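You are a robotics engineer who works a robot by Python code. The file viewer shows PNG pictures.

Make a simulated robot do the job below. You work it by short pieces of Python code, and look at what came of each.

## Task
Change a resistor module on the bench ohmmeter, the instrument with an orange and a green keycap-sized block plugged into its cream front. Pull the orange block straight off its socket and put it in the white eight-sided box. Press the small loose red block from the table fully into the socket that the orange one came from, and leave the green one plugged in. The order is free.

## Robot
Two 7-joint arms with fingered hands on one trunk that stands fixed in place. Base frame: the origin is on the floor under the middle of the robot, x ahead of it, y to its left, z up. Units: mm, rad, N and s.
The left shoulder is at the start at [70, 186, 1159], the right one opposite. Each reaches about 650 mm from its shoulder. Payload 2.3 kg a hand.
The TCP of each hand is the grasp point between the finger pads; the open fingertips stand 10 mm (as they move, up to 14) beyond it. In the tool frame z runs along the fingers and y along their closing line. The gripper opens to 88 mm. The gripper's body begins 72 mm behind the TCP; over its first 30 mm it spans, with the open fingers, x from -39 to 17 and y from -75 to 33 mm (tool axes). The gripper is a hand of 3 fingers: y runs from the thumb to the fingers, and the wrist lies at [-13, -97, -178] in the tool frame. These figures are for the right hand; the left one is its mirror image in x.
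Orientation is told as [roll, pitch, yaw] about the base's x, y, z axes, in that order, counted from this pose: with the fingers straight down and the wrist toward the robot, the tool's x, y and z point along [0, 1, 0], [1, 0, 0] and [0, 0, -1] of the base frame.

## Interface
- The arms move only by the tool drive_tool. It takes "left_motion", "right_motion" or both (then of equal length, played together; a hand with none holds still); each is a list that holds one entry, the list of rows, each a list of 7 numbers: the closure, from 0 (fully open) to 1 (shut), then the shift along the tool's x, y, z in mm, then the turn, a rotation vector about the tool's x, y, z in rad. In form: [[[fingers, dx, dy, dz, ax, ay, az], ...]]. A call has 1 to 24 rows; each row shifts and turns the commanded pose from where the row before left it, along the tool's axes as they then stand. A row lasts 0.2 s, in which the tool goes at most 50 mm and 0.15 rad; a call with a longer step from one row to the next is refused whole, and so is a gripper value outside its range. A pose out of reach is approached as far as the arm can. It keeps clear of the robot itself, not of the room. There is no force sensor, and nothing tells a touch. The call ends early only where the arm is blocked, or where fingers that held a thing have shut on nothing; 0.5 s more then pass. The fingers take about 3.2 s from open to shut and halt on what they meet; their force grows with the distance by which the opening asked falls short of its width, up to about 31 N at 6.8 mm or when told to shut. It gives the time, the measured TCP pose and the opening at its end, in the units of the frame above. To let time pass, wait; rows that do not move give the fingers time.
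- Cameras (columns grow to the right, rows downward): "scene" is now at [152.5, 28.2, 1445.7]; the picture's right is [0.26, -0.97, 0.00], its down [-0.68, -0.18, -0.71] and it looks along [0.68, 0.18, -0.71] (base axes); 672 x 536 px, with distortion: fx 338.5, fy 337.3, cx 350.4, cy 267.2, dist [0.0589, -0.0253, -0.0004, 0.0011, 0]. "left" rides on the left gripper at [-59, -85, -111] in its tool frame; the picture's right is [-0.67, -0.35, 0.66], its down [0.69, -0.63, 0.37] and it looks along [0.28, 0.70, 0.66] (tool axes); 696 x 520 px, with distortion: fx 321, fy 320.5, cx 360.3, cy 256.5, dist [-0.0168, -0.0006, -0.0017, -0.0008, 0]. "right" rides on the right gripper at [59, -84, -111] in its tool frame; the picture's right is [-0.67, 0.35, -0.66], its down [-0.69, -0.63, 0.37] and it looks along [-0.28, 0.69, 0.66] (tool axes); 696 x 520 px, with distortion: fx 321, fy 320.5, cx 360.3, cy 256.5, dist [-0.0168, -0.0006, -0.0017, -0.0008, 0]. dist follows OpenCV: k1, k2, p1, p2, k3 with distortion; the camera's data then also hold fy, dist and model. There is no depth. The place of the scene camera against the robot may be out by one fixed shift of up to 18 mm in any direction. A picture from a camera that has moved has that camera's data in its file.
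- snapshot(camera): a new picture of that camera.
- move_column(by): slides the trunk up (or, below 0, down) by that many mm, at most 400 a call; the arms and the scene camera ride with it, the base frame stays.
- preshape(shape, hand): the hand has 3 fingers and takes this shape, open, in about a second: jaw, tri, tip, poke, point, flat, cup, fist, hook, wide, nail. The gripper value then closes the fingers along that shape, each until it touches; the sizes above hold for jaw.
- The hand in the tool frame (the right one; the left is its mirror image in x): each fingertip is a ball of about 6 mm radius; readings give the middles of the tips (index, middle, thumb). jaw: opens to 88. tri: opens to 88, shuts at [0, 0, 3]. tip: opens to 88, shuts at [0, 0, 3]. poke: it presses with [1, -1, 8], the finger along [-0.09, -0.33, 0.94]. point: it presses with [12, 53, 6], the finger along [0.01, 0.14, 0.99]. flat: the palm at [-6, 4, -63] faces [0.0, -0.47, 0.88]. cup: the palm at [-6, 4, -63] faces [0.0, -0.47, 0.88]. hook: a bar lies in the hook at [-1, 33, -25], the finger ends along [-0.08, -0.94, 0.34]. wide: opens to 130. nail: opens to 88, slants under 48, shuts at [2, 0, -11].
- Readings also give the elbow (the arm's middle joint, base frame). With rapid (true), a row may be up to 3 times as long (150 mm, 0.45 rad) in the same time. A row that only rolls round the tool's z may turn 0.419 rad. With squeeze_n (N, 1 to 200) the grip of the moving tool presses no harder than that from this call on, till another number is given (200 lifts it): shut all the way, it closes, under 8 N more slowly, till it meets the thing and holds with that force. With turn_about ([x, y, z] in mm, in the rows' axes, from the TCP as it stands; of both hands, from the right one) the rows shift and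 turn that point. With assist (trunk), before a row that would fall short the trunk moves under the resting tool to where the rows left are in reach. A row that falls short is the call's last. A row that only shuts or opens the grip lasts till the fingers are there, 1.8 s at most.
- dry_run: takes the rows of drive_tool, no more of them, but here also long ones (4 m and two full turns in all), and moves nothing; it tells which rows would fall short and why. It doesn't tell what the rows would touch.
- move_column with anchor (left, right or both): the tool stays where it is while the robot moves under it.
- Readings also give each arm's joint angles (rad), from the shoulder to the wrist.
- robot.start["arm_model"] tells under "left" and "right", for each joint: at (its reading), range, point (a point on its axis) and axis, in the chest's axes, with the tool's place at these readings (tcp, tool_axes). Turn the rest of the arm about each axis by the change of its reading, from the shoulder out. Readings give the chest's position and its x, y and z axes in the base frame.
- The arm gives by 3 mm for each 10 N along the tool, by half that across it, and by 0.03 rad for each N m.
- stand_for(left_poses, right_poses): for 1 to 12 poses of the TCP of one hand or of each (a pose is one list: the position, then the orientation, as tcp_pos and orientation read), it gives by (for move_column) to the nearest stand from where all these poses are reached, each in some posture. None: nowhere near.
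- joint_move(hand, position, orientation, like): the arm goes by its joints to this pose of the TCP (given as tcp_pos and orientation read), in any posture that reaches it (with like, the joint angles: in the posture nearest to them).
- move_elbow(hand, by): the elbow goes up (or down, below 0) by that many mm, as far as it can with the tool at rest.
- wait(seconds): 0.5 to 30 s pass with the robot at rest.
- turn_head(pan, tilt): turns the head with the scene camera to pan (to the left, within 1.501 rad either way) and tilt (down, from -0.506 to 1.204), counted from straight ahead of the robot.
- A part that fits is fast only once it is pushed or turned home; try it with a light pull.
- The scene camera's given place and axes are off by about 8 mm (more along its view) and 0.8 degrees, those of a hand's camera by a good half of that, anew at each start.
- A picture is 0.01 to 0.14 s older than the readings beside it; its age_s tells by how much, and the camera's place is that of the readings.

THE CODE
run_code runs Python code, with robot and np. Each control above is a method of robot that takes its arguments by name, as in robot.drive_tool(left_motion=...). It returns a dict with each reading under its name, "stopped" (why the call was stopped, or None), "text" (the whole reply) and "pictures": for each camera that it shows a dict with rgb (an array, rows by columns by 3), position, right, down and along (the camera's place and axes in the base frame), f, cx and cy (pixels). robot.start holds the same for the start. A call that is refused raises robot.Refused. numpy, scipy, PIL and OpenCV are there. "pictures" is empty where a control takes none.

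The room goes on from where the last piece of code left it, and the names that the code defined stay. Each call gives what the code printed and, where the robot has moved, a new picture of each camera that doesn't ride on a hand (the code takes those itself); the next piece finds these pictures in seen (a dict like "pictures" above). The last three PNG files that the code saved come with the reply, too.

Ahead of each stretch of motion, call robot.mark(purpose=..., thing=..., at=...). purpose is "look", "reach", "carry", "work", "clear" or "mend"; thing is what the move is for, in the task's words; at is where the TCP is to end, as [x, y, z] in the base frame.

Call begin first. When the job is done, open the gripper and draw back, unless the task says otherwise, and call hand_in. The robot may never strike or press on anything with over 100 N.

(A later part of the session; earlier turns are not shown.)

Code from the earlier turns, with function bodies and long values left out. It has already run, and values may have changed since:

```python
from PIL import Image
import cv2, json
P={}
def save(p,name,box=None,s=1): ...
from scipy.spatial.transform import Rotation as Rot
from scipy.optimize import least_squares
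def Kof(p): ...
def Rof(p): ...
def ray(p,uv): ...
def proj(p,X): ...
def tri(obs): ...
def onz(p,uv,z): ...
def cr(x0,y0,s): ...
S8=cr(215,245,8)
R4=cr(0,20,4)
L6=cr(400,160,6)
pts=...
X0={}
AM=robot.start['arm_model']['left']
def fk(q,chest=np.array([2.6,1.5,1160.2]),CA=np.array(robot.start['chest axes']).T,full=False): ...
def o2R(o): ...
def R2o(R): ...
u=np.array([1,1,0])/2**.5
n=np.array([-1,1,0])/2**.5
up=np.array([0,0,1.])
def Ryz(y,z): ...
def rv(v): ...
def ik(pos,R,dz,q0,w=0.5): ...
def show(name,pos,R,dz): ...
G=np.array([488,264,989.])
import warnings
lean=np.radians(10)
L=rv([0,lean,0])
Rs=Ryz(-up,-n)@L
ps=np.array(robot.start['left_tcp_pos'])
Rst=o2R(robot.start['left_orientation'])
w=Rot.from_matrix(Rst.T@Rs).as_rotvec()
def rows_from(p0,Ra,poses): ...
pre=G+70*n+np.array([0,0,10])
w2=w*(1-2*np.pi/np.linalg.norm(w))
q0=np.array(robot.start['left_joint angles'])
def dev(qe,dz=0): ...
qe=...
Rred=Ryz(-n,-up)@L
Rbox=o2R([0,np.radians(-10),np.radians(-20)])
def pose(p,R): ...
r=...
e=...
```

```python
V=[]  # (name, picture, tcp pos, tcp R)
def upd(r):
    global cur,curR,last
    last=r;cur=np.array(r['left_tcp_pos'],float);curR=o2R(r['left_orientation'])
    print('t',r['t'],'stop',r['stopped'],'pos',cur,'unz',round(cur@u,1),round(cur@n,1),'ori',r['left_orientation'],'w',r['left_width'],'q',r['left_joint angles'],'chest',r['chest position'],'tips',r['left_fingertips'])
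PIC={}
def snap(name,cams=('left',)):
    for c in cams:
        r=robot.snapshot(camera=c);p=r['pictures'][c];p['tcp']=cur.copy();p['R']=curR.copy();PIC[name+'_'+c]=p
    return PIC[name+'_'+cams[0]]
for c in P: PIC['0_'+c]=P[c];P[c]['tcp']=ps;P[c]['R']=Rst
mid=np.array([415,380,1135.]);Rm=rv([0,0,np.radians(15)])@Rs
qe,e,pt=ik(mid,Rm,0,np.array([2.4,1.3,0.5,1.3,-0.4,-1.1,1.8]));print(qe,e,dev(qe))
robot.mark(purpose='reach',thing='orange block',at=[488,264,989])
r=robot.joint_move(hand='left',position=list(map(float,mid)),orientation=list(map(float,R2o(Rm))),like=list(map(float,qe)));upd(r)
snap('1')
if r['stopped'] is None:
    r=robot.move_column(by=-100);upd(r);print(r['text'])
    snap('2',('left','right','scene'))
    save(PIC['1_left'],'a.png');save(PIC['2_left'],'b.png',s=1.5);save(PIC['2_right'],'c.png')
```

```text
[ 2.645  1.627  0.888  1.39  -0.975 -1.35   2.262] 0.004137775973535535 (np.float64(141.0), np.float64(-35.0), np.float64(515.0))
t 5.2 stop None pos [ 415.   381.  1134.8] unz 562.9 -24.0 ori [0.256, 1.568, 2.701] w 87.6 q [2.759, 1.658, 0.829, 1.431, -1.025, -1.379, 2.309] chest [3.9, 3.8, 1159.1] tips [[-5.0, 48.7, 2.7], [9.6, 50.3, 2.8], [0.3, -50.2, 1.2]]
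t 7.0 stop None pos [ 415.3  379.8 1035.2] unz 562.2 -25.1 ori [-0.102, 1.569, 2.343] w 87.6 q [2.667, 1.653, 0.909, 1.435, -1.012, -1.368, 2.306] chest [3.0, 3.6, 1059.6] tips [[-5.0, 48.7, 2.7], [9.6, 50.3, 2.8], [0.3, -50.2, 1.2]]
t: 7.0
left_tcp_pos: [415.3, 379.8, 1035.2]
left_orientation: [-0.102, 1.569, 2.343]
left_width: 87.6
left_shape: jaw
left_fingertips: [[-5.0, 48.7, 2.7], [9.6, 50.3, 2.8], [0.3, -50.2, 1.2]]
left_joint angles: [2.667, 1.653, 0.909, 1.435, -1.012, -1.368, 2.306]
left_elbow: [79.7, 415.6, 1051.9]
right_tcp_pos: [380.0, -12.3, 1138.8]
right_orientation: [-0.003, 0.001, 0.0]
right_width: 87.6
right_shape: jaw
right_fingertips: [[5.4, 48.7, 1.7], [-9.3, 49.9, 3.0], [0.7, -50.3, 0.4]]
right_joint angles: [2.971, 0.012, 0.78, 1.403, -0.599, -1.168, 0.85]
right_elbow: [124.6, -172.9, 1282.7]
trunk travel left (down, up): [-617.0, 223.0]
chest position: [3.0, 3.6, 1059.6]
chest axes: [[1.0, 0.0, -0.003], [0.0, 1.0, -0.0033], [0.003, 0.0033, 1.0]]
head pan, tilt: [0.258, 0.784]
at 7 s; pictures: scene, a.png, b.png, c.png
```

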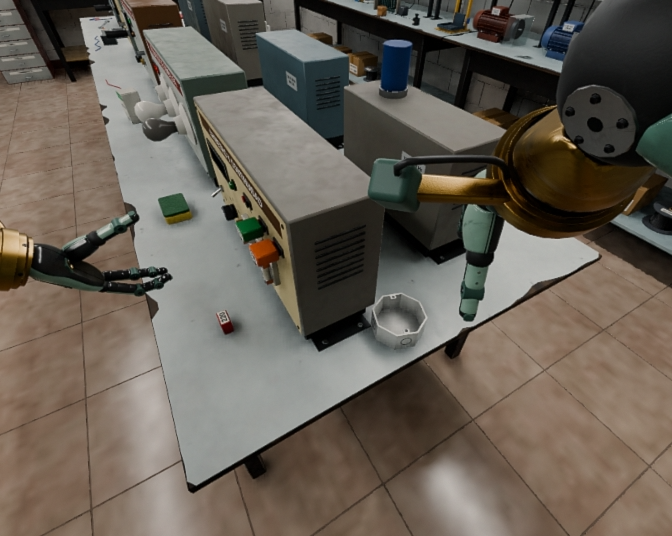

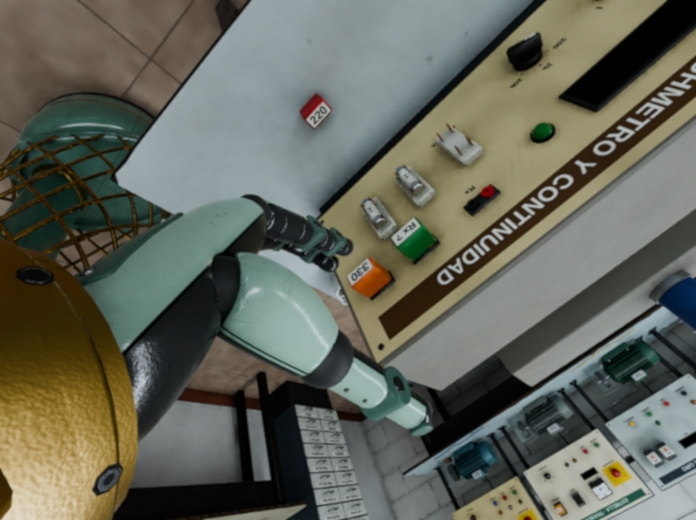

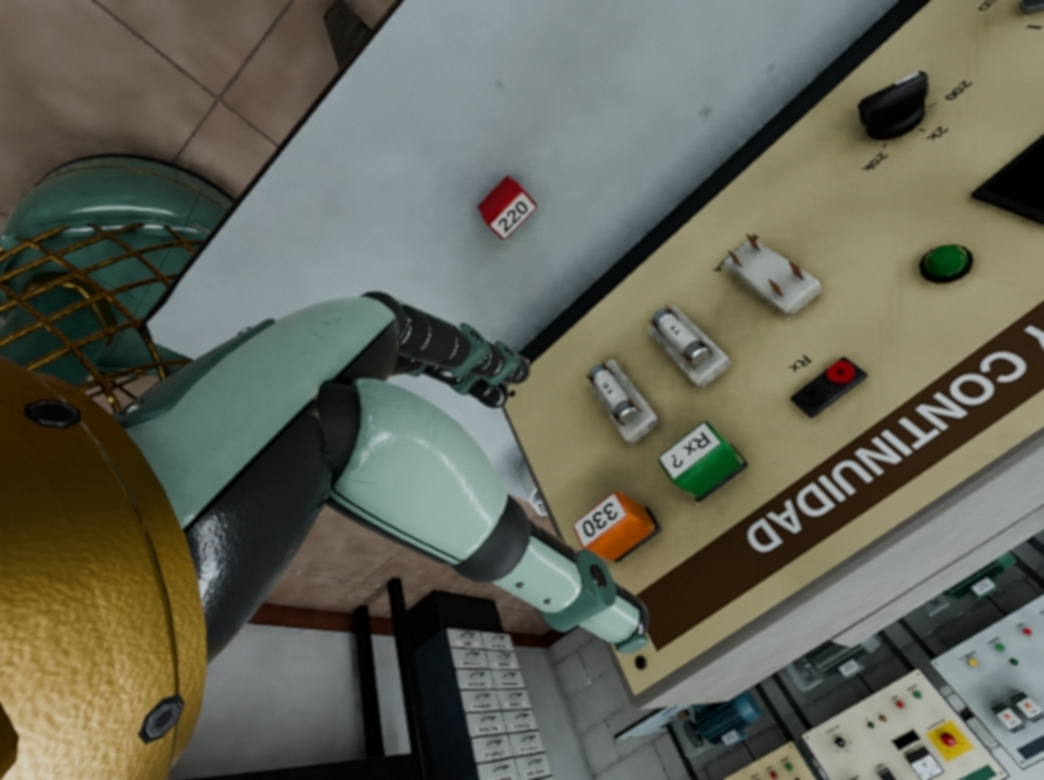

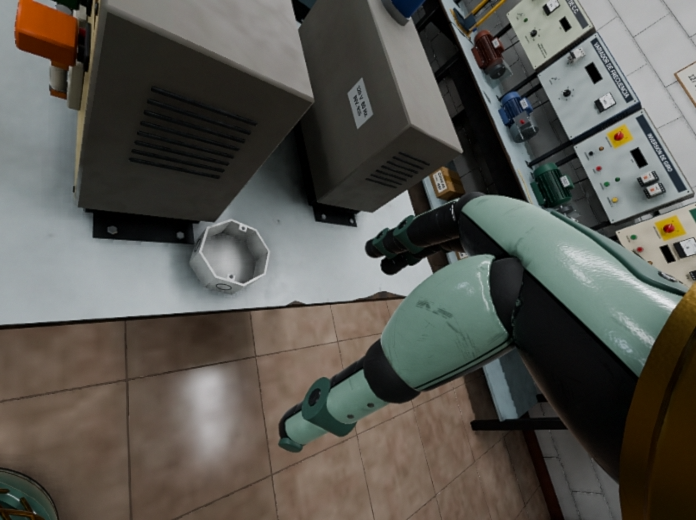

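```python
save(PIC['1_left'],'a.png',(320,110,570,370),4)
save(PIC['2_left'],'b.png',(370,220,590,470),5)
def montage(items,name,cols=3):
    ims=[]
    for p,box,s in items:
        im=Image.fromarray(np.asarray(p['rgb']).astype(np.uint8)).crop(box);ims.append(im.resize((im.width*s,im.height*s),Image.BICUBIC))
    W=max(i.width for i in ims);H=max(i.height for i in ims);rows=(len(ims)+cols-1)//cols
    M=Image.new('RGB',(W*min(cols,len(ims)),H*rows))
    for k,i in enumerate(ims): M.paste(i,(k%cols*W,k//cols*H))
    M.save(name)
montage([(PIC['1_left'],(290,85,340,135),10),(PIC['2_left'],(315,115,365,165),10),(PIC['2_scene'],(200,295,250,345),10),(PIC['2_scene'],(235,215,285,265),10)],'c.png',2)
```

```text
at 7 s; pictures: a.png, b.png, c.png
```

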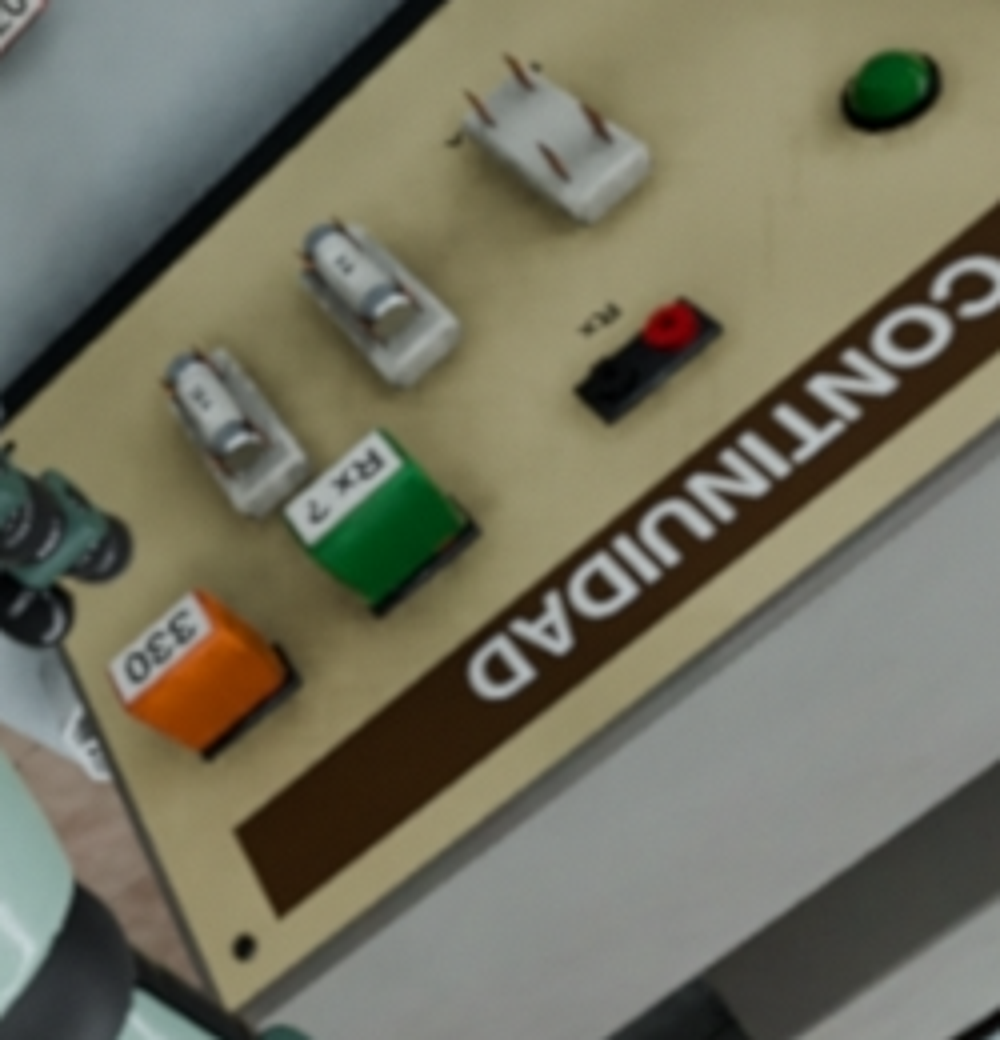

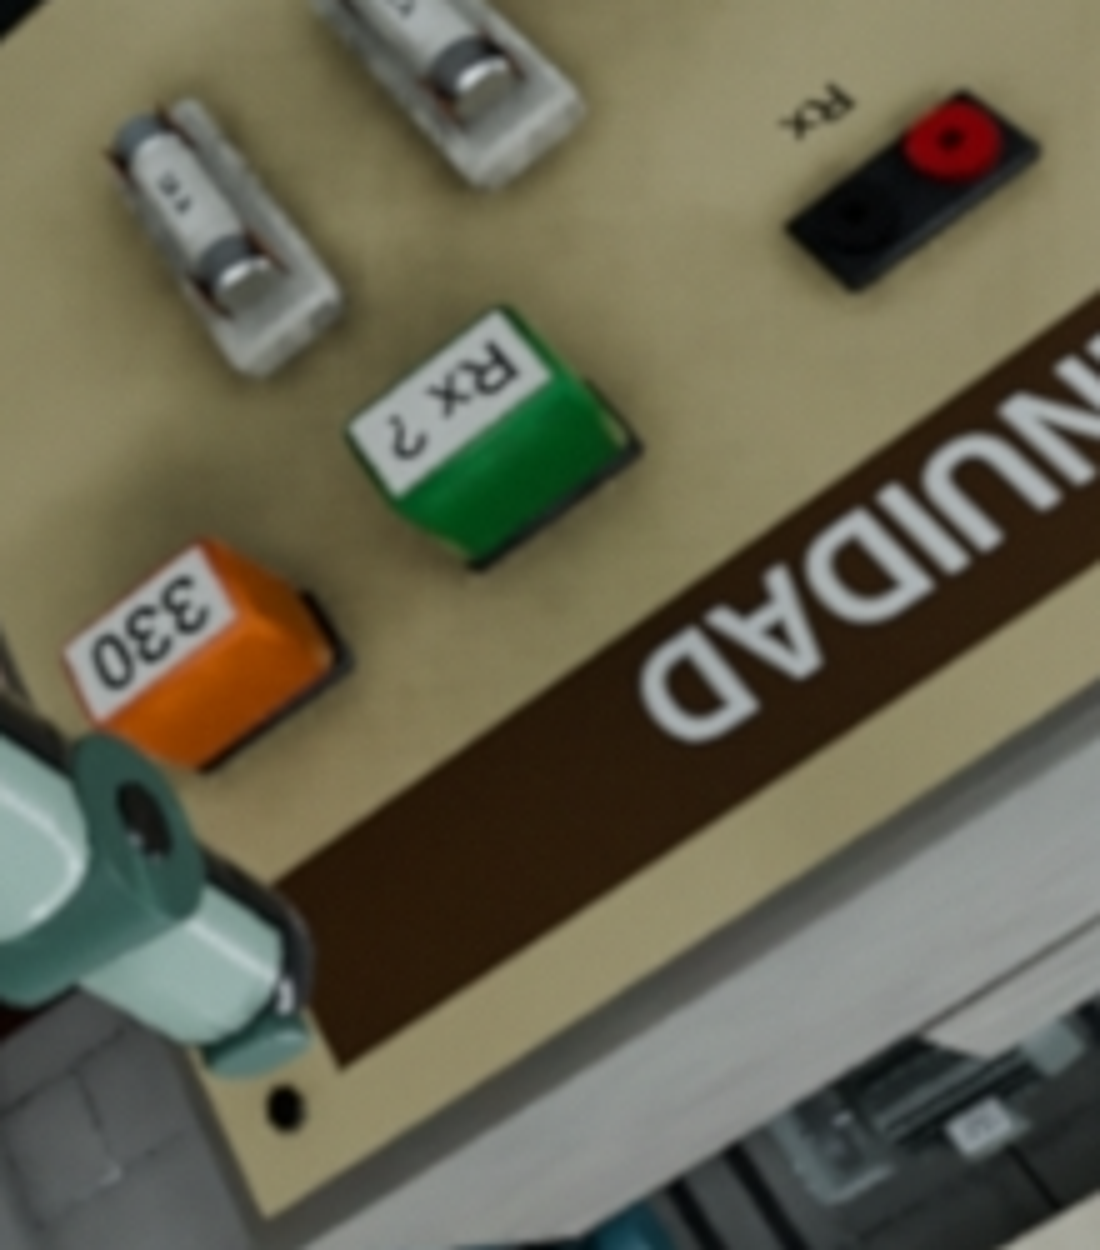

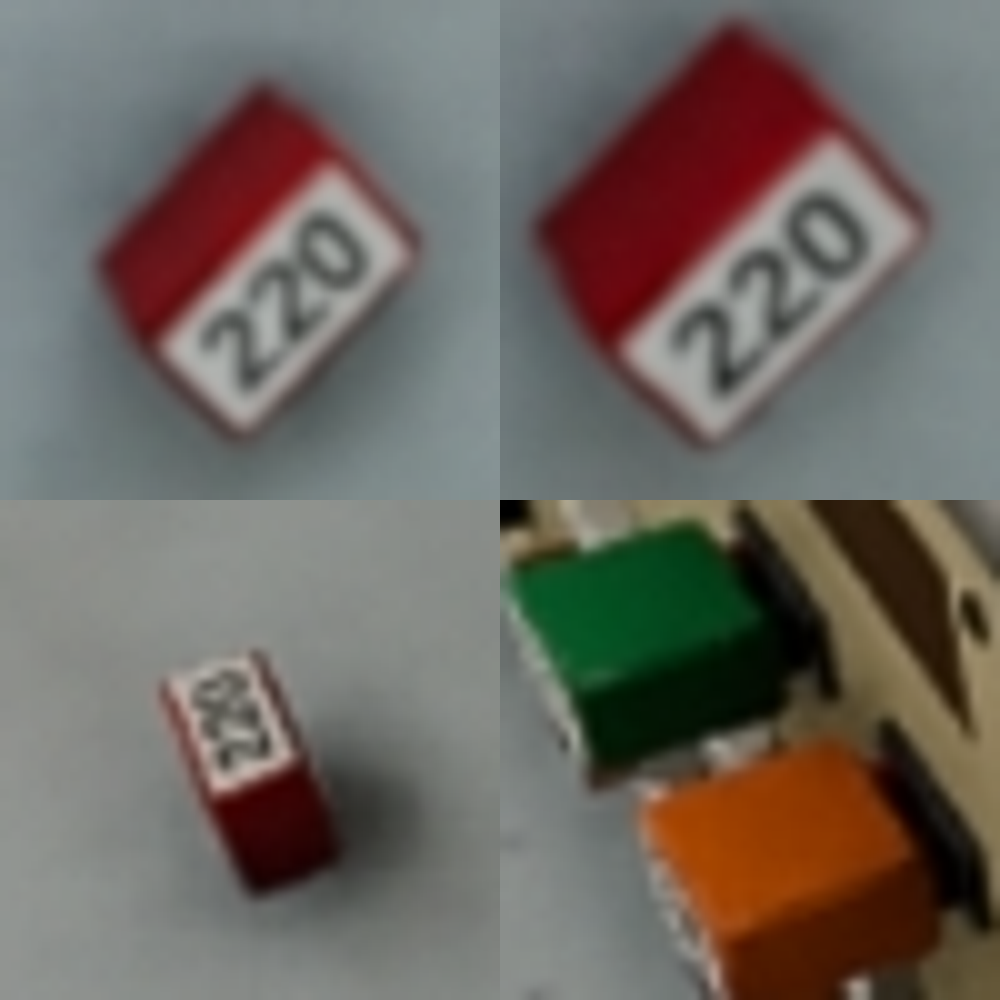

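```python
from scipy.ndimage import map_coordinates, gaussian_filter
def edge_pts(img,a,b,hw=2.5,t0=.15,t1=.85,sign=0,N=None):
    a=np.array(a,float);b=np.array(b,float);d=b-a;Ln=np.linalg.norm(d);d/=Ln;nn=np.array([-d[1],d[0]])
    ss=np.arange(-hw,hw+.01,.1);out=[]
    for t in np.linspace(t0,t1,N or max(5,int(Ln*(t1-t0)))):
        c=a+d*Ln*t;xy=c+np.outer(ss,nn);v=map_coordinates(img,[xy[:,1],xy[:,0]],order=3,prefilter=False)
        g=np.gradient(v);g=np.abs(g) if sign==0 else g*sign
        k=np.argmax(g)
        if 0<k<len(ss)-1: out.append(c+nn*ss[k])
    return np.array(out)
def fitline(q):
    l=cv2.fitLine(q.astype(np.float32),cv2.DIST_HUBER,0.2,.01,.01).ravel();return np.array(l[2:],float),np.array(l[:2],float)
def inter(l1,l2):
    t=np.linalg.solve(np.array([l1[1],-l2[1]]).T,l2[0]-l1[0]);return l1[0]+l1[1]*t[0]
def quad(p,c,ch=2,hw=1.6):
    img=np.asarray(p['rgb'])[:,:,ch].astype(float);c=np.array(c,float)
    for it in range(2):
        ls=[]
        for i in range(4):
            a,b=c[i],c[(i+1)%4];d=b-a;sg=np.sign(np.array([-d[1],d[0]])@(c.mean(0)-a))
            ls.append(fitline(edge_pts(img,a,b,hw,sign=sg)))
        c=np.array([inter(ls[i-1],ls[i]) for i in range(4)])
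    return c
A4=cr(320,110,4);B5=cr(370,220,5)
OBS={}
def add(k,v,uv): OBS.setdefault(k,{})[v]=np.array(uv,float)
for k in ['bolt1','bolt2','scrT','scrB','boxhole1','boxhole2']:
    for c,uv in pts[k].items(): add(k,'0_'+c,uv)
# label corners in text order: TL,TR,BR,BL
def addq(nm,v,c,ch=2,refine=True):
    q=quad(PIC[v],c,ch) if refine else np.array(c);print(nm,v,(q-np.array(c)).round(1).tolist())
    for i in range(4): add(nm+str(i),v,q[i])
addq('o','1_left',[A4(215,633),A4(133,703),A4(110,665),A4(190,595)])
addq('o','2_left',[B5(238,615),B5(97,725),B5(64,655),B5(200,545)])
addq('g','1_left',[A4(402,465),A4(311,545),A4(286,508),A4(375,432)],0)
addq('g','2_left',[B5(552,377),B5(398,499),B5(350,430),B5(498,310)],0)
c1=cr(290,85,10);c2=cr(315-50,115,10);c3=cr(200,295-50,10);c4=cr(235-50,215-50,10)
addq('r','1_left',[c1(158,350),c1(335,162),c1(412,245),c1(240,432)])
addq('r','2_left',[c2(620,352),c2(837,133),c2(922,222),c2(710,440)])
addq('r','2_scene',[c3(218,795),c3(170,680),c3(250,655),c3(300,762)],refine=False)
addq('r','0_scene',[S8(143,858),S8(109,770),S8(166,749),S8(200,836)],refine=False)
addq('r','0_left',[L6(545,873),L6(449,872),L6(452,829),L6(545,828)],refine=False)
add('scrT','1_left',A4(244,947));add('scrT','2_left',B5(285,1108));add('scrT','2_scene',c4(972,612))
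add('scrB','1_left',A4(9,449))
add('banT','1_left',A4(279,919));add('banT','2_left',B5(341,1071));add('banT','0_left',L6(529,94))
add('banB','1_left',A4(234,829));add('banB','0_left',L6(575,162));add('banB','2_scene',c4(973,740));add('banB','0_scene',S8(591,318))
add('jack','1_left',A4(668,322));add('jack','2_left',B5(950,138))
add('oplate','1_left',A4(301,682));add('oplate','2_left',B5(356,662))
def corr(p,x):
    q=dict(p);R=Rof(p);q['position']=np.array(p['position'])+R@x[:3];R=R@rv(x[3:]/1000);q['right'],q['down'],q['along']=R.T;return q
CAMS=['left','right','scene']
EXTRA=[]
def BA(verbose=True):
    global CE,XW
    keys=[k for k in OBS if len(OBS[k])>1]
    X=np.array([tri([(PIC[v],uv) for v,uv in OBS[k].items()])[0] for k in keys])
    views=sorted({v for k in keys for v in OBS[k]})
    idx={v:[i for i,k in enumerate(keys) if v in OBS[k]] for v in views}
    def f(x,rep=False):
        ce={c:x[6*i:6*i+6] for i,c in enumerate(CAMS)};pv=x[18:18+6*len(views)].reshape(-1,6);X=x[18+6*len(views):].reshape(-1,3);res=[]
        for j,v in enumerate(views):
            p=corr(corr(PIC[v],ce[v.split('_')[-1]]),pv[j]);e=proj(p,X[idx[v]])-np.array([OBS[keys[i]][v] for i in idx[v]])
            if rep: print(v,np.sqrt((e**2).mean()).round(2),pv[j].round(1))
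            res.append(e.ravel()/.3);res.append(pv[j]/np.array([.3,.3,.3,1,1,1]))
        for c in CAMS: res.append(ce[c]/(np.array([8,8,10,10,10,10]) if c=='scene' else np.array([3,3,3.5,5,5,5])))
        for fn in EXTRA: res.append(fn(ce,dict(zip(keys,X))))
        return np.concatenate(res)
    s=least_squares(f,np.r_[np.zeros(18+6*len(views)),X.ravel()],loss='soft_l1',f_scale=2)
    if verbose: f(s.x,True)
    CE={c:s.x[6*i:6*i+6] for i,c in enumerate(CAMS)};XW=dict(zip(keys,s.x[18+6*len(views):].reshape(-1,3)))
    sd=np.sqrt(np.diag(np.linalg.inv(s.jac.T@s.jac)))
    print(CE,'sd',sd[:6])
    if verbose:
        for i,k in enumerate(keys): X=XW[k];print(k,X.round(1),'unz',round(X@u,1),round(X@n,1),'sd',sd[18+6*len(views)+3*i:][:3].round(1))
BA()
```

```text
o 1_left [[-0.2, -1.0], [-1.3, 0.8], [-0.5, -0.3], [0.3, -1.1]]
o 2_left [[0.1, 0.3], [0.2, 0.1], [-0.0, -1.1], [-0.5, -0.3]]
g 1_left [[0.4, -0.2], [-0.4, 0.4], [-0.5, 0.4], [-0.0, -0.4]]
g 2_left [[0.1, -0.2], [-0.3, -0.2], [-0.4, -0.5], [-0.1, -0.1]]
r 1_left [[-0.2, -0.5], [-0.7, -0.1], [0.0, 1.0], [0.5, 0.2]]
r 2_left [[-0.3, -0.3], [-0.7, -0.3], [-0.2, 1.2], [0.6, 0.1]]
r 2_scene [[0.0, 0.0], [0.0, 0.0], [0.0, 0.0], [0.0, 0.0]]
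r 0_scene [[0.0, 0.0], [0.0, 0.0], [0.0, 0.0], [0.0, 0.0]]
r 0_left [[0.0, 0.0], [0.0, 0.0], [0.0, 0.0], [0.0, 0.0]]
0_left 0.25 [-0.  -0.  -0.   0.  -0.1  0.3]
0_right 0.08 [-0.   0.   0.   0.1  0.1  0. ]
0_scene 0.21 [-0.   0.  -0.  -0.1  0.1 -0.1]
1_left 0.12 [ 0.3 -0.1  0.1  0.2  1.2  0. ]
2_left 0.08 [-0.2  0.1 -0.1 -0.3 -0.8 -0.4]
2_scene 0.18 [-0.   0.   0.   0.2  0.   0.1]
{'left': array([ 1.722, -1.441, -5.343, -1.779,  3.634,  0.51 ]), 'right': array([-2.123,  0.474,  2.423,  1.875,  3.133,  1.17 ]), 'scene': array([-7.486,  5.09 ,  0.936,  7.504, 14.759, -6.036])} sd [1.285 1.38  2.832 2.281 2.272 3.19 ]
bolt1 [493.7 168.  773.7] unz 467.9 -230.3 sd [2.7 1.7 4.1]
bolt2 [550.2 110.5 774.6] unz 467.2 -310.9 sd [3.1 2.  4.5]
scrT [ 482.9  214.8 1054.6] unz 493.3 -189.6 sd [2.2 1.2 2.2]
scrB [483.4 214.9 818.6] unz 493.8 -189.8 sd [2.4 1.5 3.2]
boxhole1 [603.1  56.6 820.5] unz 466.4 -386.4 sd [ 6.8  2.3 10.1]
boxhole2 [525.8  20.  825.3] unz 385.9 -357.7 sd [4.6 2.5 8.4]
o0 [488.8 277.4 998.7] unz 541.8 -149.5 sd [2.3 1.6 2.4]
o1 [466.7 254.1 998.5] unz 509.6 -150.3 sd [2.2 1.7 2.4]
o2 [465.7 257.2 984.4] unz 511.1 -147.4 sd [2.2 1.8 2.5]
o3 [488.2 278.6 983.8] unz 542.2 -148.2 sd [2.3 1.6 2.5]
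g0 [534.9 323.4 998.9] unz 606.9 -149.5 sd [2.4 1.3 2.4]
g1 [512.3 301.2 999.2] unz 575.2 -149.3 sd [2.3 1.5 2.4]
g2 [511.6 302.5 984.4] unz 575.6 -147.9 sd [2.3 1.5 2.5]
g3 [534.4 324.1 984.1] unz 607.1 -148.7 sd [2.4 1.4 2.4]
r0 [464.2 364.5 799.5] unz 586.0 -70.5 sd [2.3 1.3 3.4]
r1 [486.4 387.1 800.1] unz 617.7 -70.2 sd [2.4 1.2 3.5]
r2 [497.3 375.9 800.1] unz 617.5 -85.8 sd [2.5 1.2 3.5]
r3 [475.5 353.5 799.9] unz 586.2 -86.2 sd [2.4 1.3 3.4]
banT [ 491.8  222.4 1054.3] unz 505.0 -190.4 sd [2.2 1.2 2.2]
banB [ 492.1  222.9 1023.4] unz 505.6 -190.4 sd [2.2 1.2 2.3]
jack [611.5 351.7 991.6] unz 681.1 -183.7 sd [2.6 1.2 2.4]
oplate [519.1 251.3 999.8] unz 544.7 -189.3 sd [2.4 1.8 2.4]
at 7 s; pictures: none, as the robot has not moved
```

```python
from scipy.interpolate import CubicSpline,PchipInterpolator
from scipy.spatial.transform import Slerp,RotationSpline
def W(a,b,z): return a*u+b*n+z*up
def unz(X): return np.array([X@u,X@n,X[2]])
def ease(s): return 0.5*s+0.5*(3*s*s-2*s**3)
def bez(C,s):
    C=[np.array(c,float) for c in C]
    while len(C)>1: C=[a*(1-s)+b*s for a,b in zip(C,C[1:])]
    return C[0]
def curve(ctrl,R1,g0,g1,N,p0=None,Ra=None):
    p0=cur if p0 is None else p0;Ra=curR if Ra is None else Ra
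    w=Rot.from_matrix(Ra.T@R1).as_rotvec()
    return [(g0+(g1-g0)*min(1,(i+1)/N*1.3),bez([p0]+list(ctrl),ease((i+1)/N)),Ra@rv(w*ease((i+1)/N))) for i in range(N)]
def go(poses,**kw):
    rows=rows_from(cur,curR,poses);r=robot.drive_tool(left_motion=[rows],**kw);upd(r)
    print('err',unz(cur-poses[-1][1]),Rot.from_matrix(poses[-1][2].T@curR).as_rotvec());return r
def dry(poses):
    rows=rows_from(cur,curR,poses);a=np.array(rows);print('max step',np.linalg.norm(a[:,1:4],axis=1).max(),np.linalg.norm(a[:,4:],axis=1).max());t=robot.dry_run(left_motion=[rows])['text'];print(t);return 'would fall short' not in t
pl=curve([W(527,-70,991.5),W(527,-128,991.5)],Rs,0,.55,9)
if dry(pl):
    go(pl);snap('3',('left','right','scene'))
    save(PIC['3_left'],'a.png',s=1.5);save(PIC['3_scene'],'b.png',(170,190,310,300),7);save(PIC['3_left'],'c.png',(300,200,550,420),4)
```

```text
max step 16.447560223831967 0.03648531844299831
every row is in reach
left fingertips at the last pose, as now bent (base frame): [[468.0, 283.0, 942.0], [457.0, 275.0, 941.0], [463.0, 282.0, 1041.0]]
t 9.4 stop None pos [462.4 281.3 990.8] unz 525.9 -128.1 ori [2.999, 1.568, -1.103] w 37.4 q [2.363, 1.311, 0.703, 1.445, -0.532, -1.014, 1.943] chest [3.8, 4.1, 1060.6] tips [[-4.0, 25.8, 2.9], [8.8, 25.6, 3.2], [-0.4, -25.2, 2.9]]
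err [-1.125 -0.057 -0.7  ] [ 0.003  0.    -0.   ]
at 9 s; pictures: scene, a.png, b.png, c.png
```

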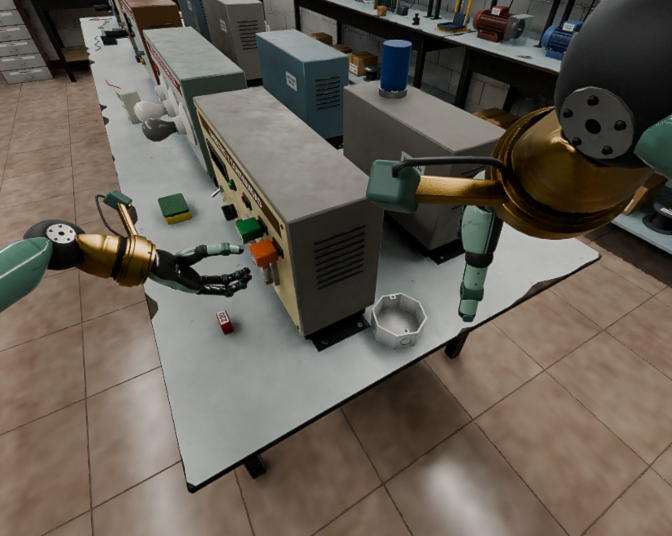

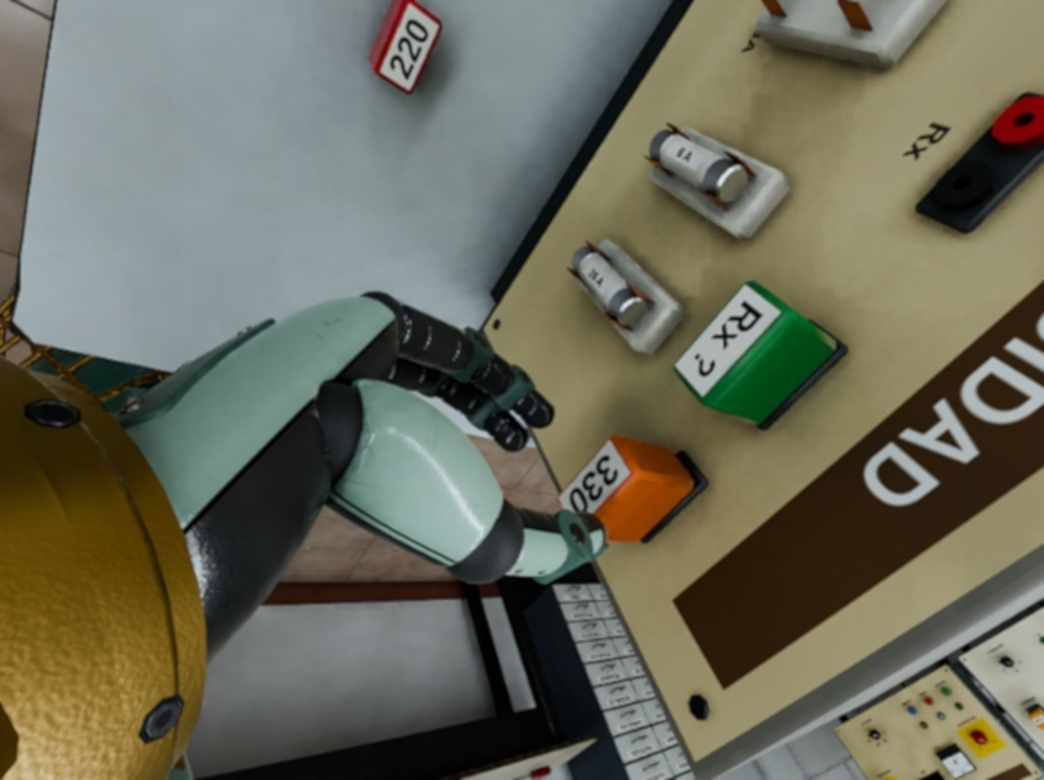

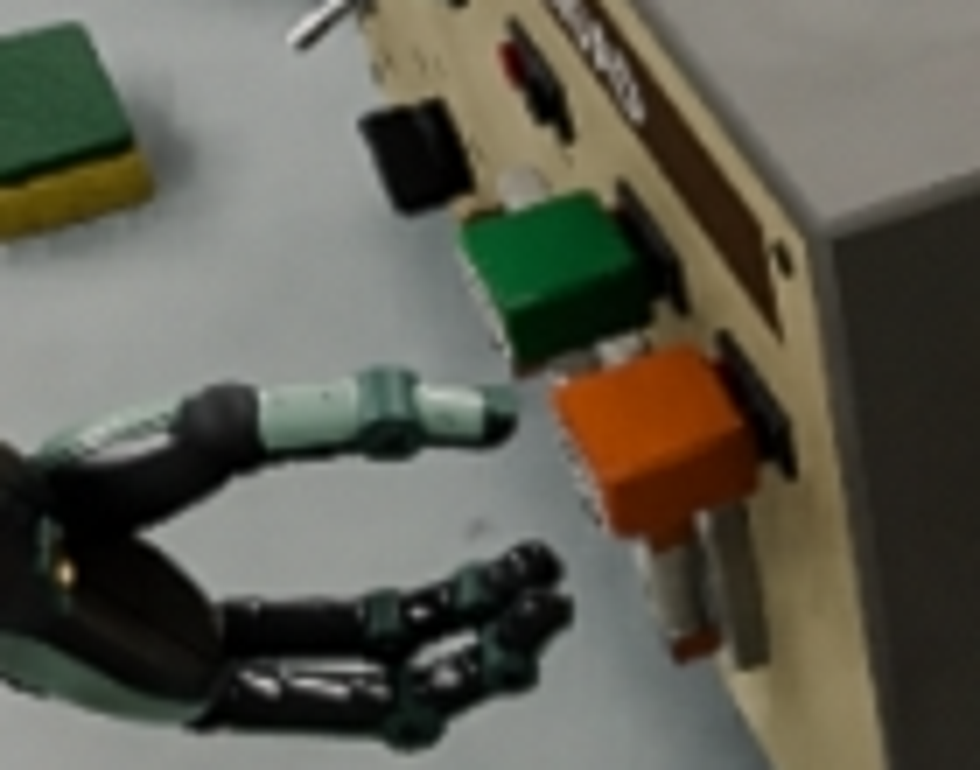

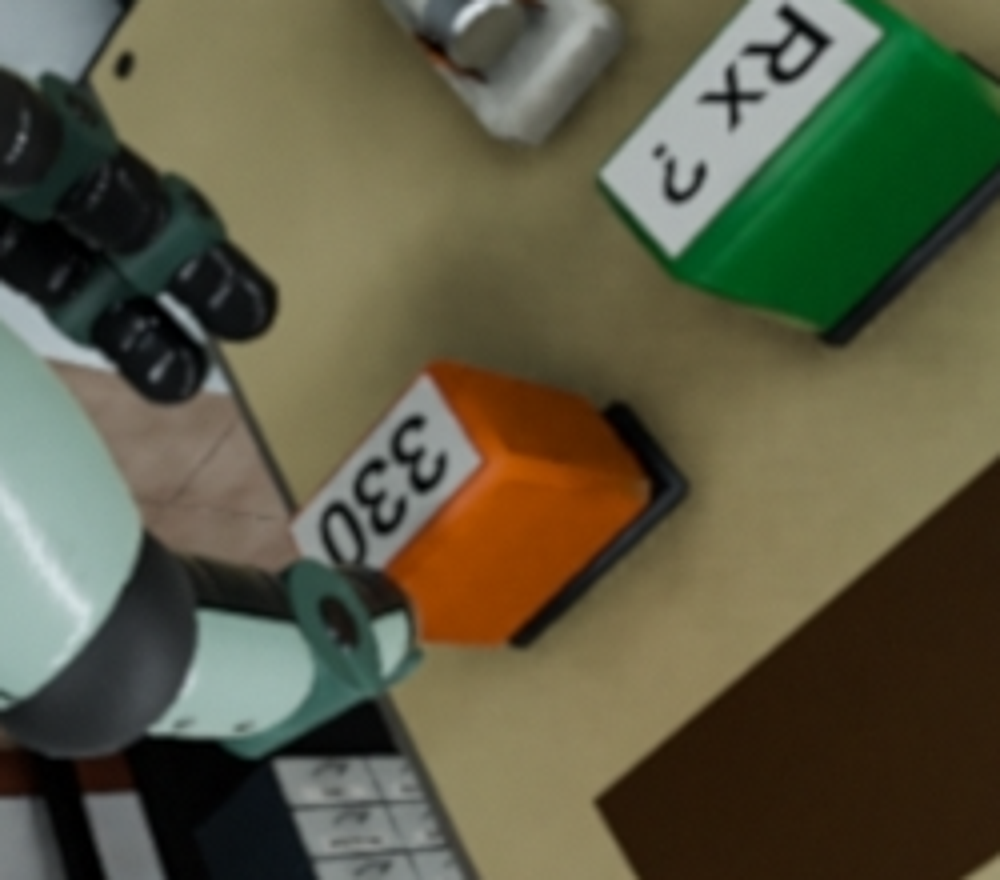

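```python
C4=cr(300,200,4);F15=cr(0,0,1.5);S7=cr(170,190,7)
def cp(v): return corr(PIC[v],CE[v.split('_')[-1]])
def autoq(nm,v,ch=2): addq(nm,v,proj(cp(v),[XW[nm+str(i)] for i in range(4)]),ch)
autoq('g','3_left',0);autoq('r','3_left')
add('o0','3_left',C4(484,462));add('o3','3_left',C4(426,371));add('o2','3_left',C4(290,525))
add('scrB','3_left',C4(124,66));add('banB','3_left',C4(594,801));add('oplate','3_left',C4(692,487))
add('scrT','3_left',F15(699,706));add('banT','3_left',F15(724,689));add('jack','3_left',F15(1023,119))
def tipsW(): return cur+np.array(last['left_fingertips'])@curR.T
T3=tipsW()
print(proj(cp('3_left'),T3),[C4(238,300),C4(168,366)]);print(proj(cp('3_scene'),T3),[S7(535,567),S7(548,612),S7(490,415)])
EXTRA[:]=[lambda ce,X:(proj(corr(PIC['3_left'],ce['left']),T3[:2])-np.array([C4(238,300),C4(168,366)])).ravel()/1.5,
 lambda ce,X:(proj(corr(PIC['3_scene'],ce['scene']),T3)-np.array([S7(535,567),S7(548,612),S7(490,415)])).ravel()/.7]
BA()
def overlay(v,box,s,name,polys=(),dots=(),p=None):
    p=p or cp(v);im=Image.fromarray(np.asarray(p['rgb']).astype(np.uint8)).crop(box);im=np.array(im.resize((im.width*s,im.height*s),Image.BICUBIC))
    T=lambda X:((proj(p,X)+.5-box[:2])*s-.5).round().astype(np.int32)
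    for Q in polys: cv2.polylines(im,[T(Q)],True,(0,255,255),1)
    for X in dots: cv2.circle(im,tuple(map(int,T(X)[0])),3,(255,0,255),-1)
    Image.fromarray(im).save(name)
def boxpolys(c,R,d):
    C=lambda a,b,e:c+R@(np.array([a,b,e])*d/2)
    return [[C(-1,-1,e),C(1,-1,e),C(1,1,e),C(-1,1,e)] for e in(-1,1)]+[[C(a,b,-1),C(a,b,1)] for a in(-1,1) for b in(-1,1)]
oc=np.mean([XW['o%d'%i] for i in range(4)],0);print(unz(oc))
Rb=Ryz(-up,-n);D=np.array([35,19,32.])
bp=boxpolys(oc-n*16,Rb,D)
overlay('3_left',(320,240,490,390),6,'a.png',bp,T3);overlay('3_scene',(220,210,300,290),10,'b.png',bp,T3);overlay('3_right',(0,0,120,120),7,'c.png',bp,T3)
```

```text
Traceback (most recent call last):
  File "code13", line 4, in autoq
    def autoq(nm,v,ch=2): addq(nm,v,proj(cp(v),[XW[nm+str(i)] for i in range(4)]),ch)
                          ~~~~^^^^^^^^^^^^^^^^^^^^^^^^^^^^^^^^^^^^^^^^^^^^^^^^^^^^^^^
  File "code11", line 32, in addq
    q=quad(PIC[v],c,ch) if refine else np.array(c);print(nm,v,(q-np.array(c)).round(1).tolist())
      ~~~~^^^^^^^^^^^^^
  File "code11", line 22, in quad
    ls.append(fitline(edge_pts(img,a,b,hw,sign=sg)))
              ~~~~~~~^^^^^^^^^^^^^^^^^^^^^^^^^^^^^^
  File "code11", line 13, in fitline
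    l=cv2.fitLine(q.astype(np.float32),cv2.DIST_HUBER,0.2,.01,.01).ravel();return np.array(l[2:],float),np.array(l[:2],float)
      ~~~~~~~~~~~^^^^^^^^^^^^^^^^^^^^^^^^^^^^^^^^^^^^^^^^^^^^^^^^^
cv2.error: OpenCV(4.12.0) /io/opencv/modules/imgproc/src/linefit.cpp:618: error: (-215:Assertion failed) npoints2 >= 0 || npoints3 >= 0 in function 'fitLine'
at 9 s; pictures: none, as the robot has not moved
```

```python
gq=[F15(781,312),F15(703,398),F15(675,366),F15(746,285)];rq=[F15(379,72),F15(411,5),F15(440,26),F15(409,91)]
print(proj(cp('3_left'),[XW['g%d'%i] for i in range(4)])-gq,proj(cp('3_left'),[XW['r%d'%i] for i in range(4)])-rq)
addq('g','3_left',gq,0);addq('r','3_left',rq)
add('o0','3_left',C4(484,462));add('o3','3_left',C4(426,371));add('o2','3_left',C4(290,525))
add('scrB','3_left',C4(124,66));add('banB','3_left',C4(594,801));add('oplate','3_left',C4(692,487))
add('scrT','3_left',F15(699,706));add('banT','3_left',F15(724,689));add('jack','3_left',F15(1023,119))
def tipsW(): return cur+np.array(last['left_fingertips'])@curR.T
T3=tipsW()
print(proj(cp('3_left'),T3),[C4(238,300),C4(168,366)]);print(proj(cp('3_scene'),T3),[S7(535,567),S7(548,612),S7(490,415)])
EXTRA[:]=[lambda ce,X:(proj(corr(PIC['3_left'],ce['left']),T3[:2])-np.array([C4(238,300),C4(168,366)])).ravel()/1.5,
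 lambda ce,X:(proj(corr(PIC['3_scene'],ce['scene']),T3)-np.array([S7(535,567),S7(548,612),S7(490,415)])).ravel()/.7]
BA()
def overlay(v,box,s,name,polys=(),dots=(),p=None):
    p=p or cp(v);im=Image.fromarray(np.asarray(p['rgb']).astype(np.uint8)).crop(box);im=np.array(im.resize((im.width*s,im.height*s),Image.BICUBIC))
    T=lambda X:((proj(p,X)+.5-box[:2])*s-.5).round().astype(np.int32)
    for Q in polys: cv2.polylines(im,[T(Q)],True,(0,255,255),1)
    for X in dots: cv2.circle(im,tuple(map(int,T(X)[0])),3,(255,0,255),-1)
    Image.fromarray(im).save(name)
def boxpolys(c,R,d):
    C=lambda a,b,e:c+R@(np.array([a,b,e])*d/2)
    return [[C(-1,-1,e),C(1,-1,e),C(1,1,e),C(-1,1,e)] for e in(-1,1)]+[[C(a,b,-1),C(a,b,1)] for a in(-1,1) for b in(-1,1)]
oc=np.mean([XW['o%d'%i] for i in range(4)],0);print(unz(oc))
Rb=Ryz(-up,-n);D=np.array([35,19,32.])
bp=boxpolys(oc-n*16,Rb,D)
overlay('3_left',(320,240,490,390),6,'a.png',bp,T3);overlay('3_scene',(220,210,300,290),10,'b.png',bp,T3);overlay('3_right',(0,0,120,120),7,'c.png',bp,T3)
for v in ['0_left','1_left','2_left','3_left']:
    p=PIC[v];print(p['R'].T@(p['position']-p['tcp']),Rot.from_matrix(p['R'].T@Rof(p)).as_rotvec())
```

```text
[[ 0.936 -2.37 ]
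 [ 0.104 -2.215]
 [-0.638 -2.469]
 [-0.095 -3.21 ]] [[ 0.404 -1.806]
 [-1.64  -3.891]
 [-0.486 -1.798]
 [ 0.984 -1.478]]
g 3_left [[0.5, 0.0], [-0.4, -0.3], [-0.4, -0.3], [-0.2, -0.6]]
r 3_left [[0.0, -0.3], [-1.3, -1.9], [-0.1, -0.1], [0.5, 0.6]]
[[355.035 276.536]
 [340.03  292.454]
 [389.474 361.425]] [array([359. , 274.5]), array([341.5, 291. ])]
[[244.565 270.731]
 [245.966 276.203]
 [237.541 247.471]] [array([245.929, 270.5  ]), array([247.786, 276.929]), array([239.5  , 248.786])]
0_left 0.3 [-0.   0.  -0.   0.1 -0.3  0.6]
0_right 0.07 [-0.  -0.  -0.   0.   0.1  0. ]
0_scene 0.22 [ 0.   0.  -0.  -0.3  0.3 -0.2]
1_left 0.18 [ 0.3 -0.   0.   0.   1.1 -0.2]
2_left 0.12 [-0.2  0.2 -0.1 -0.7 -0.6 -0.7]
2_scene 0.19 [ 0.   0.   0.  -0.1  0.1  0.1]
3_left 0.14 [-0.1 -0.1 -0.   0.4  0.1  0.3]
{'left': array([ 0.253, -0.713, -8.211, -2.801,  4.197,  0.043]), 'right': array([-1.691, -0.079, -0.035,  1.17 ,  1.292,  0.978]), 'scene': array([-9.062,  4.19 , -1.201,  6.455, 14.468, -4.922])} sd [0.559 0.606 0.885 1.66  1.568 2.6  ]
bolt1 [490.9 169.1 776.9] unz 466.7 -227.6 sd [1.2 0.9 2.5]
bolt2 [547.3 111.7 777.8] unz 466.0 -308.0 sd [1.6 1.  2.8]
scrT [ 480.8  215.6 1057. ] unz 492.5 -187.5 sd [0.6 0.5 0.6]
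scrB [480.8 215.9 821.5] unz 492.6 -187.3 sd [0.7 0.7 1.1]
boxhole1 [600.7  57.8 822.4] unz 465.7 -383.9 sd [6.  1.3 9.4]
boxhole2 [523.6  21.3 827. ] unz 385.3 -355.2 sd [4.  1.4 7.7]
o0 [ 485.9  279.3 1001.9] unz 541.1 -146.1 sd [0.6 1.  0.8]
o1 [ 464.3  255.1 1001.1] unz 508.8 -147.9 sd [0.8 1.4 1.1]
o2 [463.9 257.2 986.2] unz 509.9 -146.1 sd [0.6 1.  0.8]
o3 [485.7 279.9 986.8] unz 541.3 -145.5 sd [0.7 1.  0.9]
g0 [ 532.5  324.5 1001.3] unz 606.0 -147.1 sd [1. 1. 1.]
g1 [ 509.9  302.3 1001.6] unz 574.3 -146.8 sd [0.8 1.1 1. ]
g2 [509.5 303.2 986.7] unz 574.7 -145.8 sd [0.8 1.1 1.1]
g3 [532.1 325.  986.5] unz 606.1 -146.4 sd [1.1 1.  1.2]
r0 [461.6 365.4 802.5] unz 584.8 -68.1 sd [0.7 0.7 1.2]
r1 [484.1 387.8 802.7] unz 616.5 -68.1 sd [0.7 0.7 1.2]
r2 [495.1 376.7 802.7] unz 616.4 -83.7 sd [0.8 0.6 1.2]
r3 [472.8 354.3 803. ] unz 584.9 -83.8 sd [0.7 0.7 1.1]
banT [ 489.5  223.5 1056.9] unz 504.2 -188.1 sd [0.6 0.5 0.6]
banB [ 489.6  223.8 1025.6] unz 504.4 -188.0 sd [0.6 0.5 0.6]
jack [609.1 352.7 994. ] unz 680.1 -181.3 sd [1.1 0.6 0.9]
oplate [ 517.3  251.9 1002.2] unz 543.9 -187.7 sd [0.8 1.2 0.9]
[ 525.273 -146.414  993.995]
[ -56.8    -84.409 -108.816] [-0.725 -0.816 -2.283]
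[ -59.132  -83.742 -110.884] [-0.729 -0.819 -2.283]
[ -59.385  -84.291 -111.218] [-0.725 -0.819 -2.282]
[ -59.045  -84.33  -110.744] [-0.728 -0.816 -2.283]
at 9 s; pictures: a.png, b.png, c.png
```

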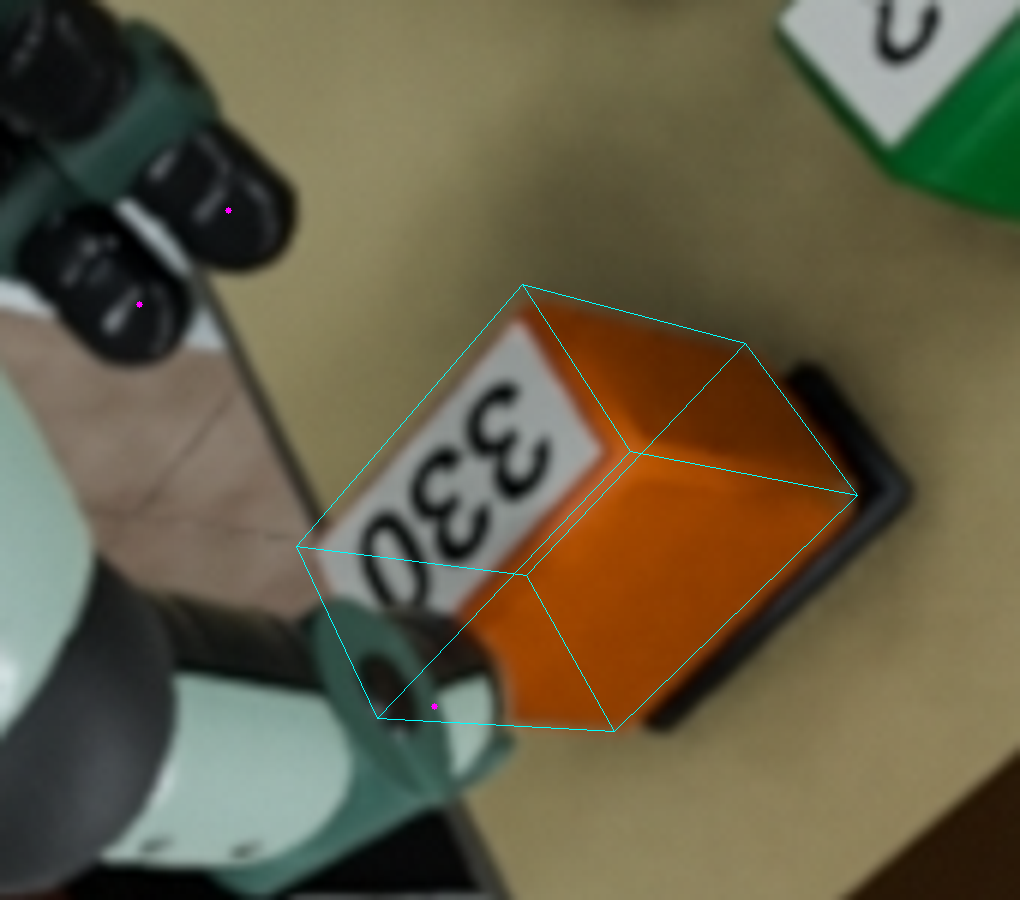

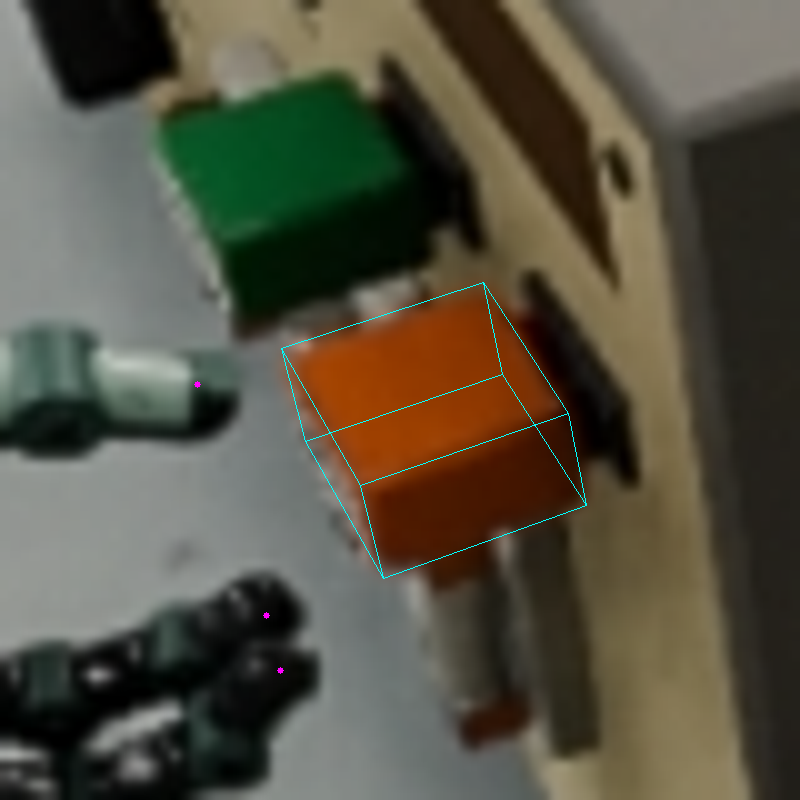

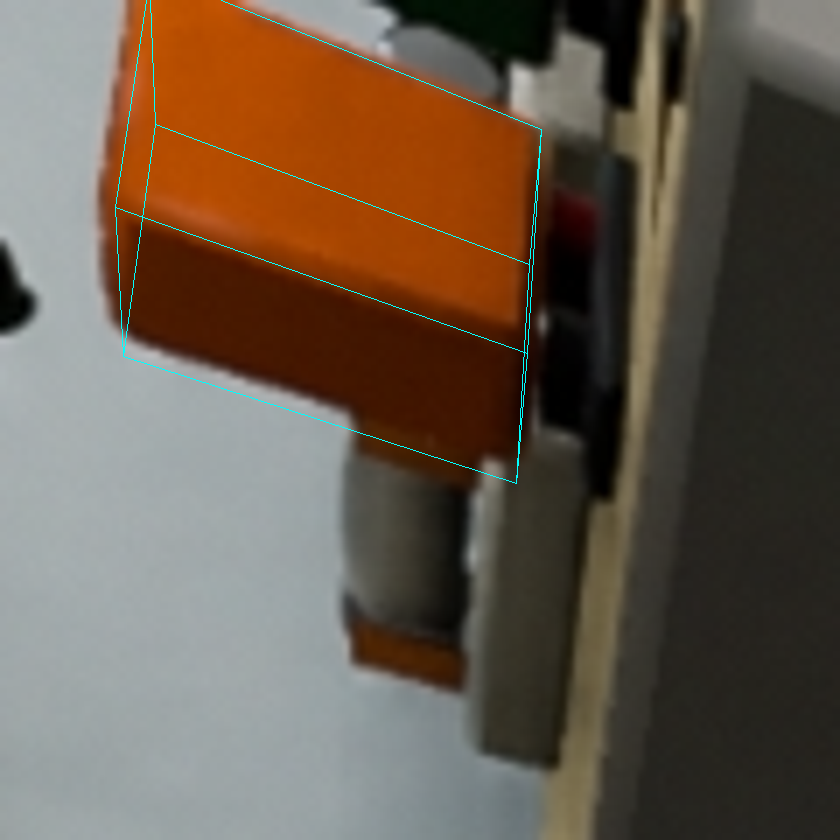

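```python
Go=W(526.5,-157.5,993.7)
robot.mark(purpose='reach',thing='orange block',at=list(map(float,Go)))
pl=curve([W(526.5,-138,993.7),Go],Rs,.55,.62,5)
go(pl);snap('4',('left','right','scene'))
r=robot.drive_tool(left_motion=[[[1,0,0,0,0,0,0]]]);upd(r);snap('5',('left','right','scene'))
montage([(PIC['4_left'],(300,200,500,400),3),(PIC['5_left'],(300,200,500,400),3)],'a.png')
montage([(PIC['4_scene'],(200,200,300,300),6),(PIC['5_scene'],(200,200,300,300),6),(PIC['4_right'],(0,0,120,120),5),(PIC['5_right'],(0,0,120,120),5)],'b.png',2)
save(PIC['5_left'],'c.png',s=1.5)
```

```text
t 10.9 stop None pos [483.8 262.6 993.7] unz 527.8 -156.4 ori [2.863, 1.568, -1.237] w 34.5 q [2.281, 1.192, 0.728, 1.396, -0.442, -0.951, 1.923] chest [4.1, 3.8, 1060.6] tips [[-5.0, 22.7, 2.8], [8.9, 23.0, 4.6], [0.4, -23.6, 1.0]]
err [1.285 1.088 0.   ] [ 0.003 -0.002 -0.001]
t 12.6 stop None pos [483.5 261.3 993.4] unz 526.7 -157.1 ori [2.584, 1.568, -1.521] w 10.5 q [2.281, 1.192, 0.726, 1.396, -0.443, -0.951, 1.923] chest [4.0, 1.7, 1059.8] tips [[-5.5, 11.6, 2.5], [7.5, 12.7, 3.0], [-0.6, -15.7, 1.8]]
at 13 s; pictures: scene, a.png, b.png, c.png
```

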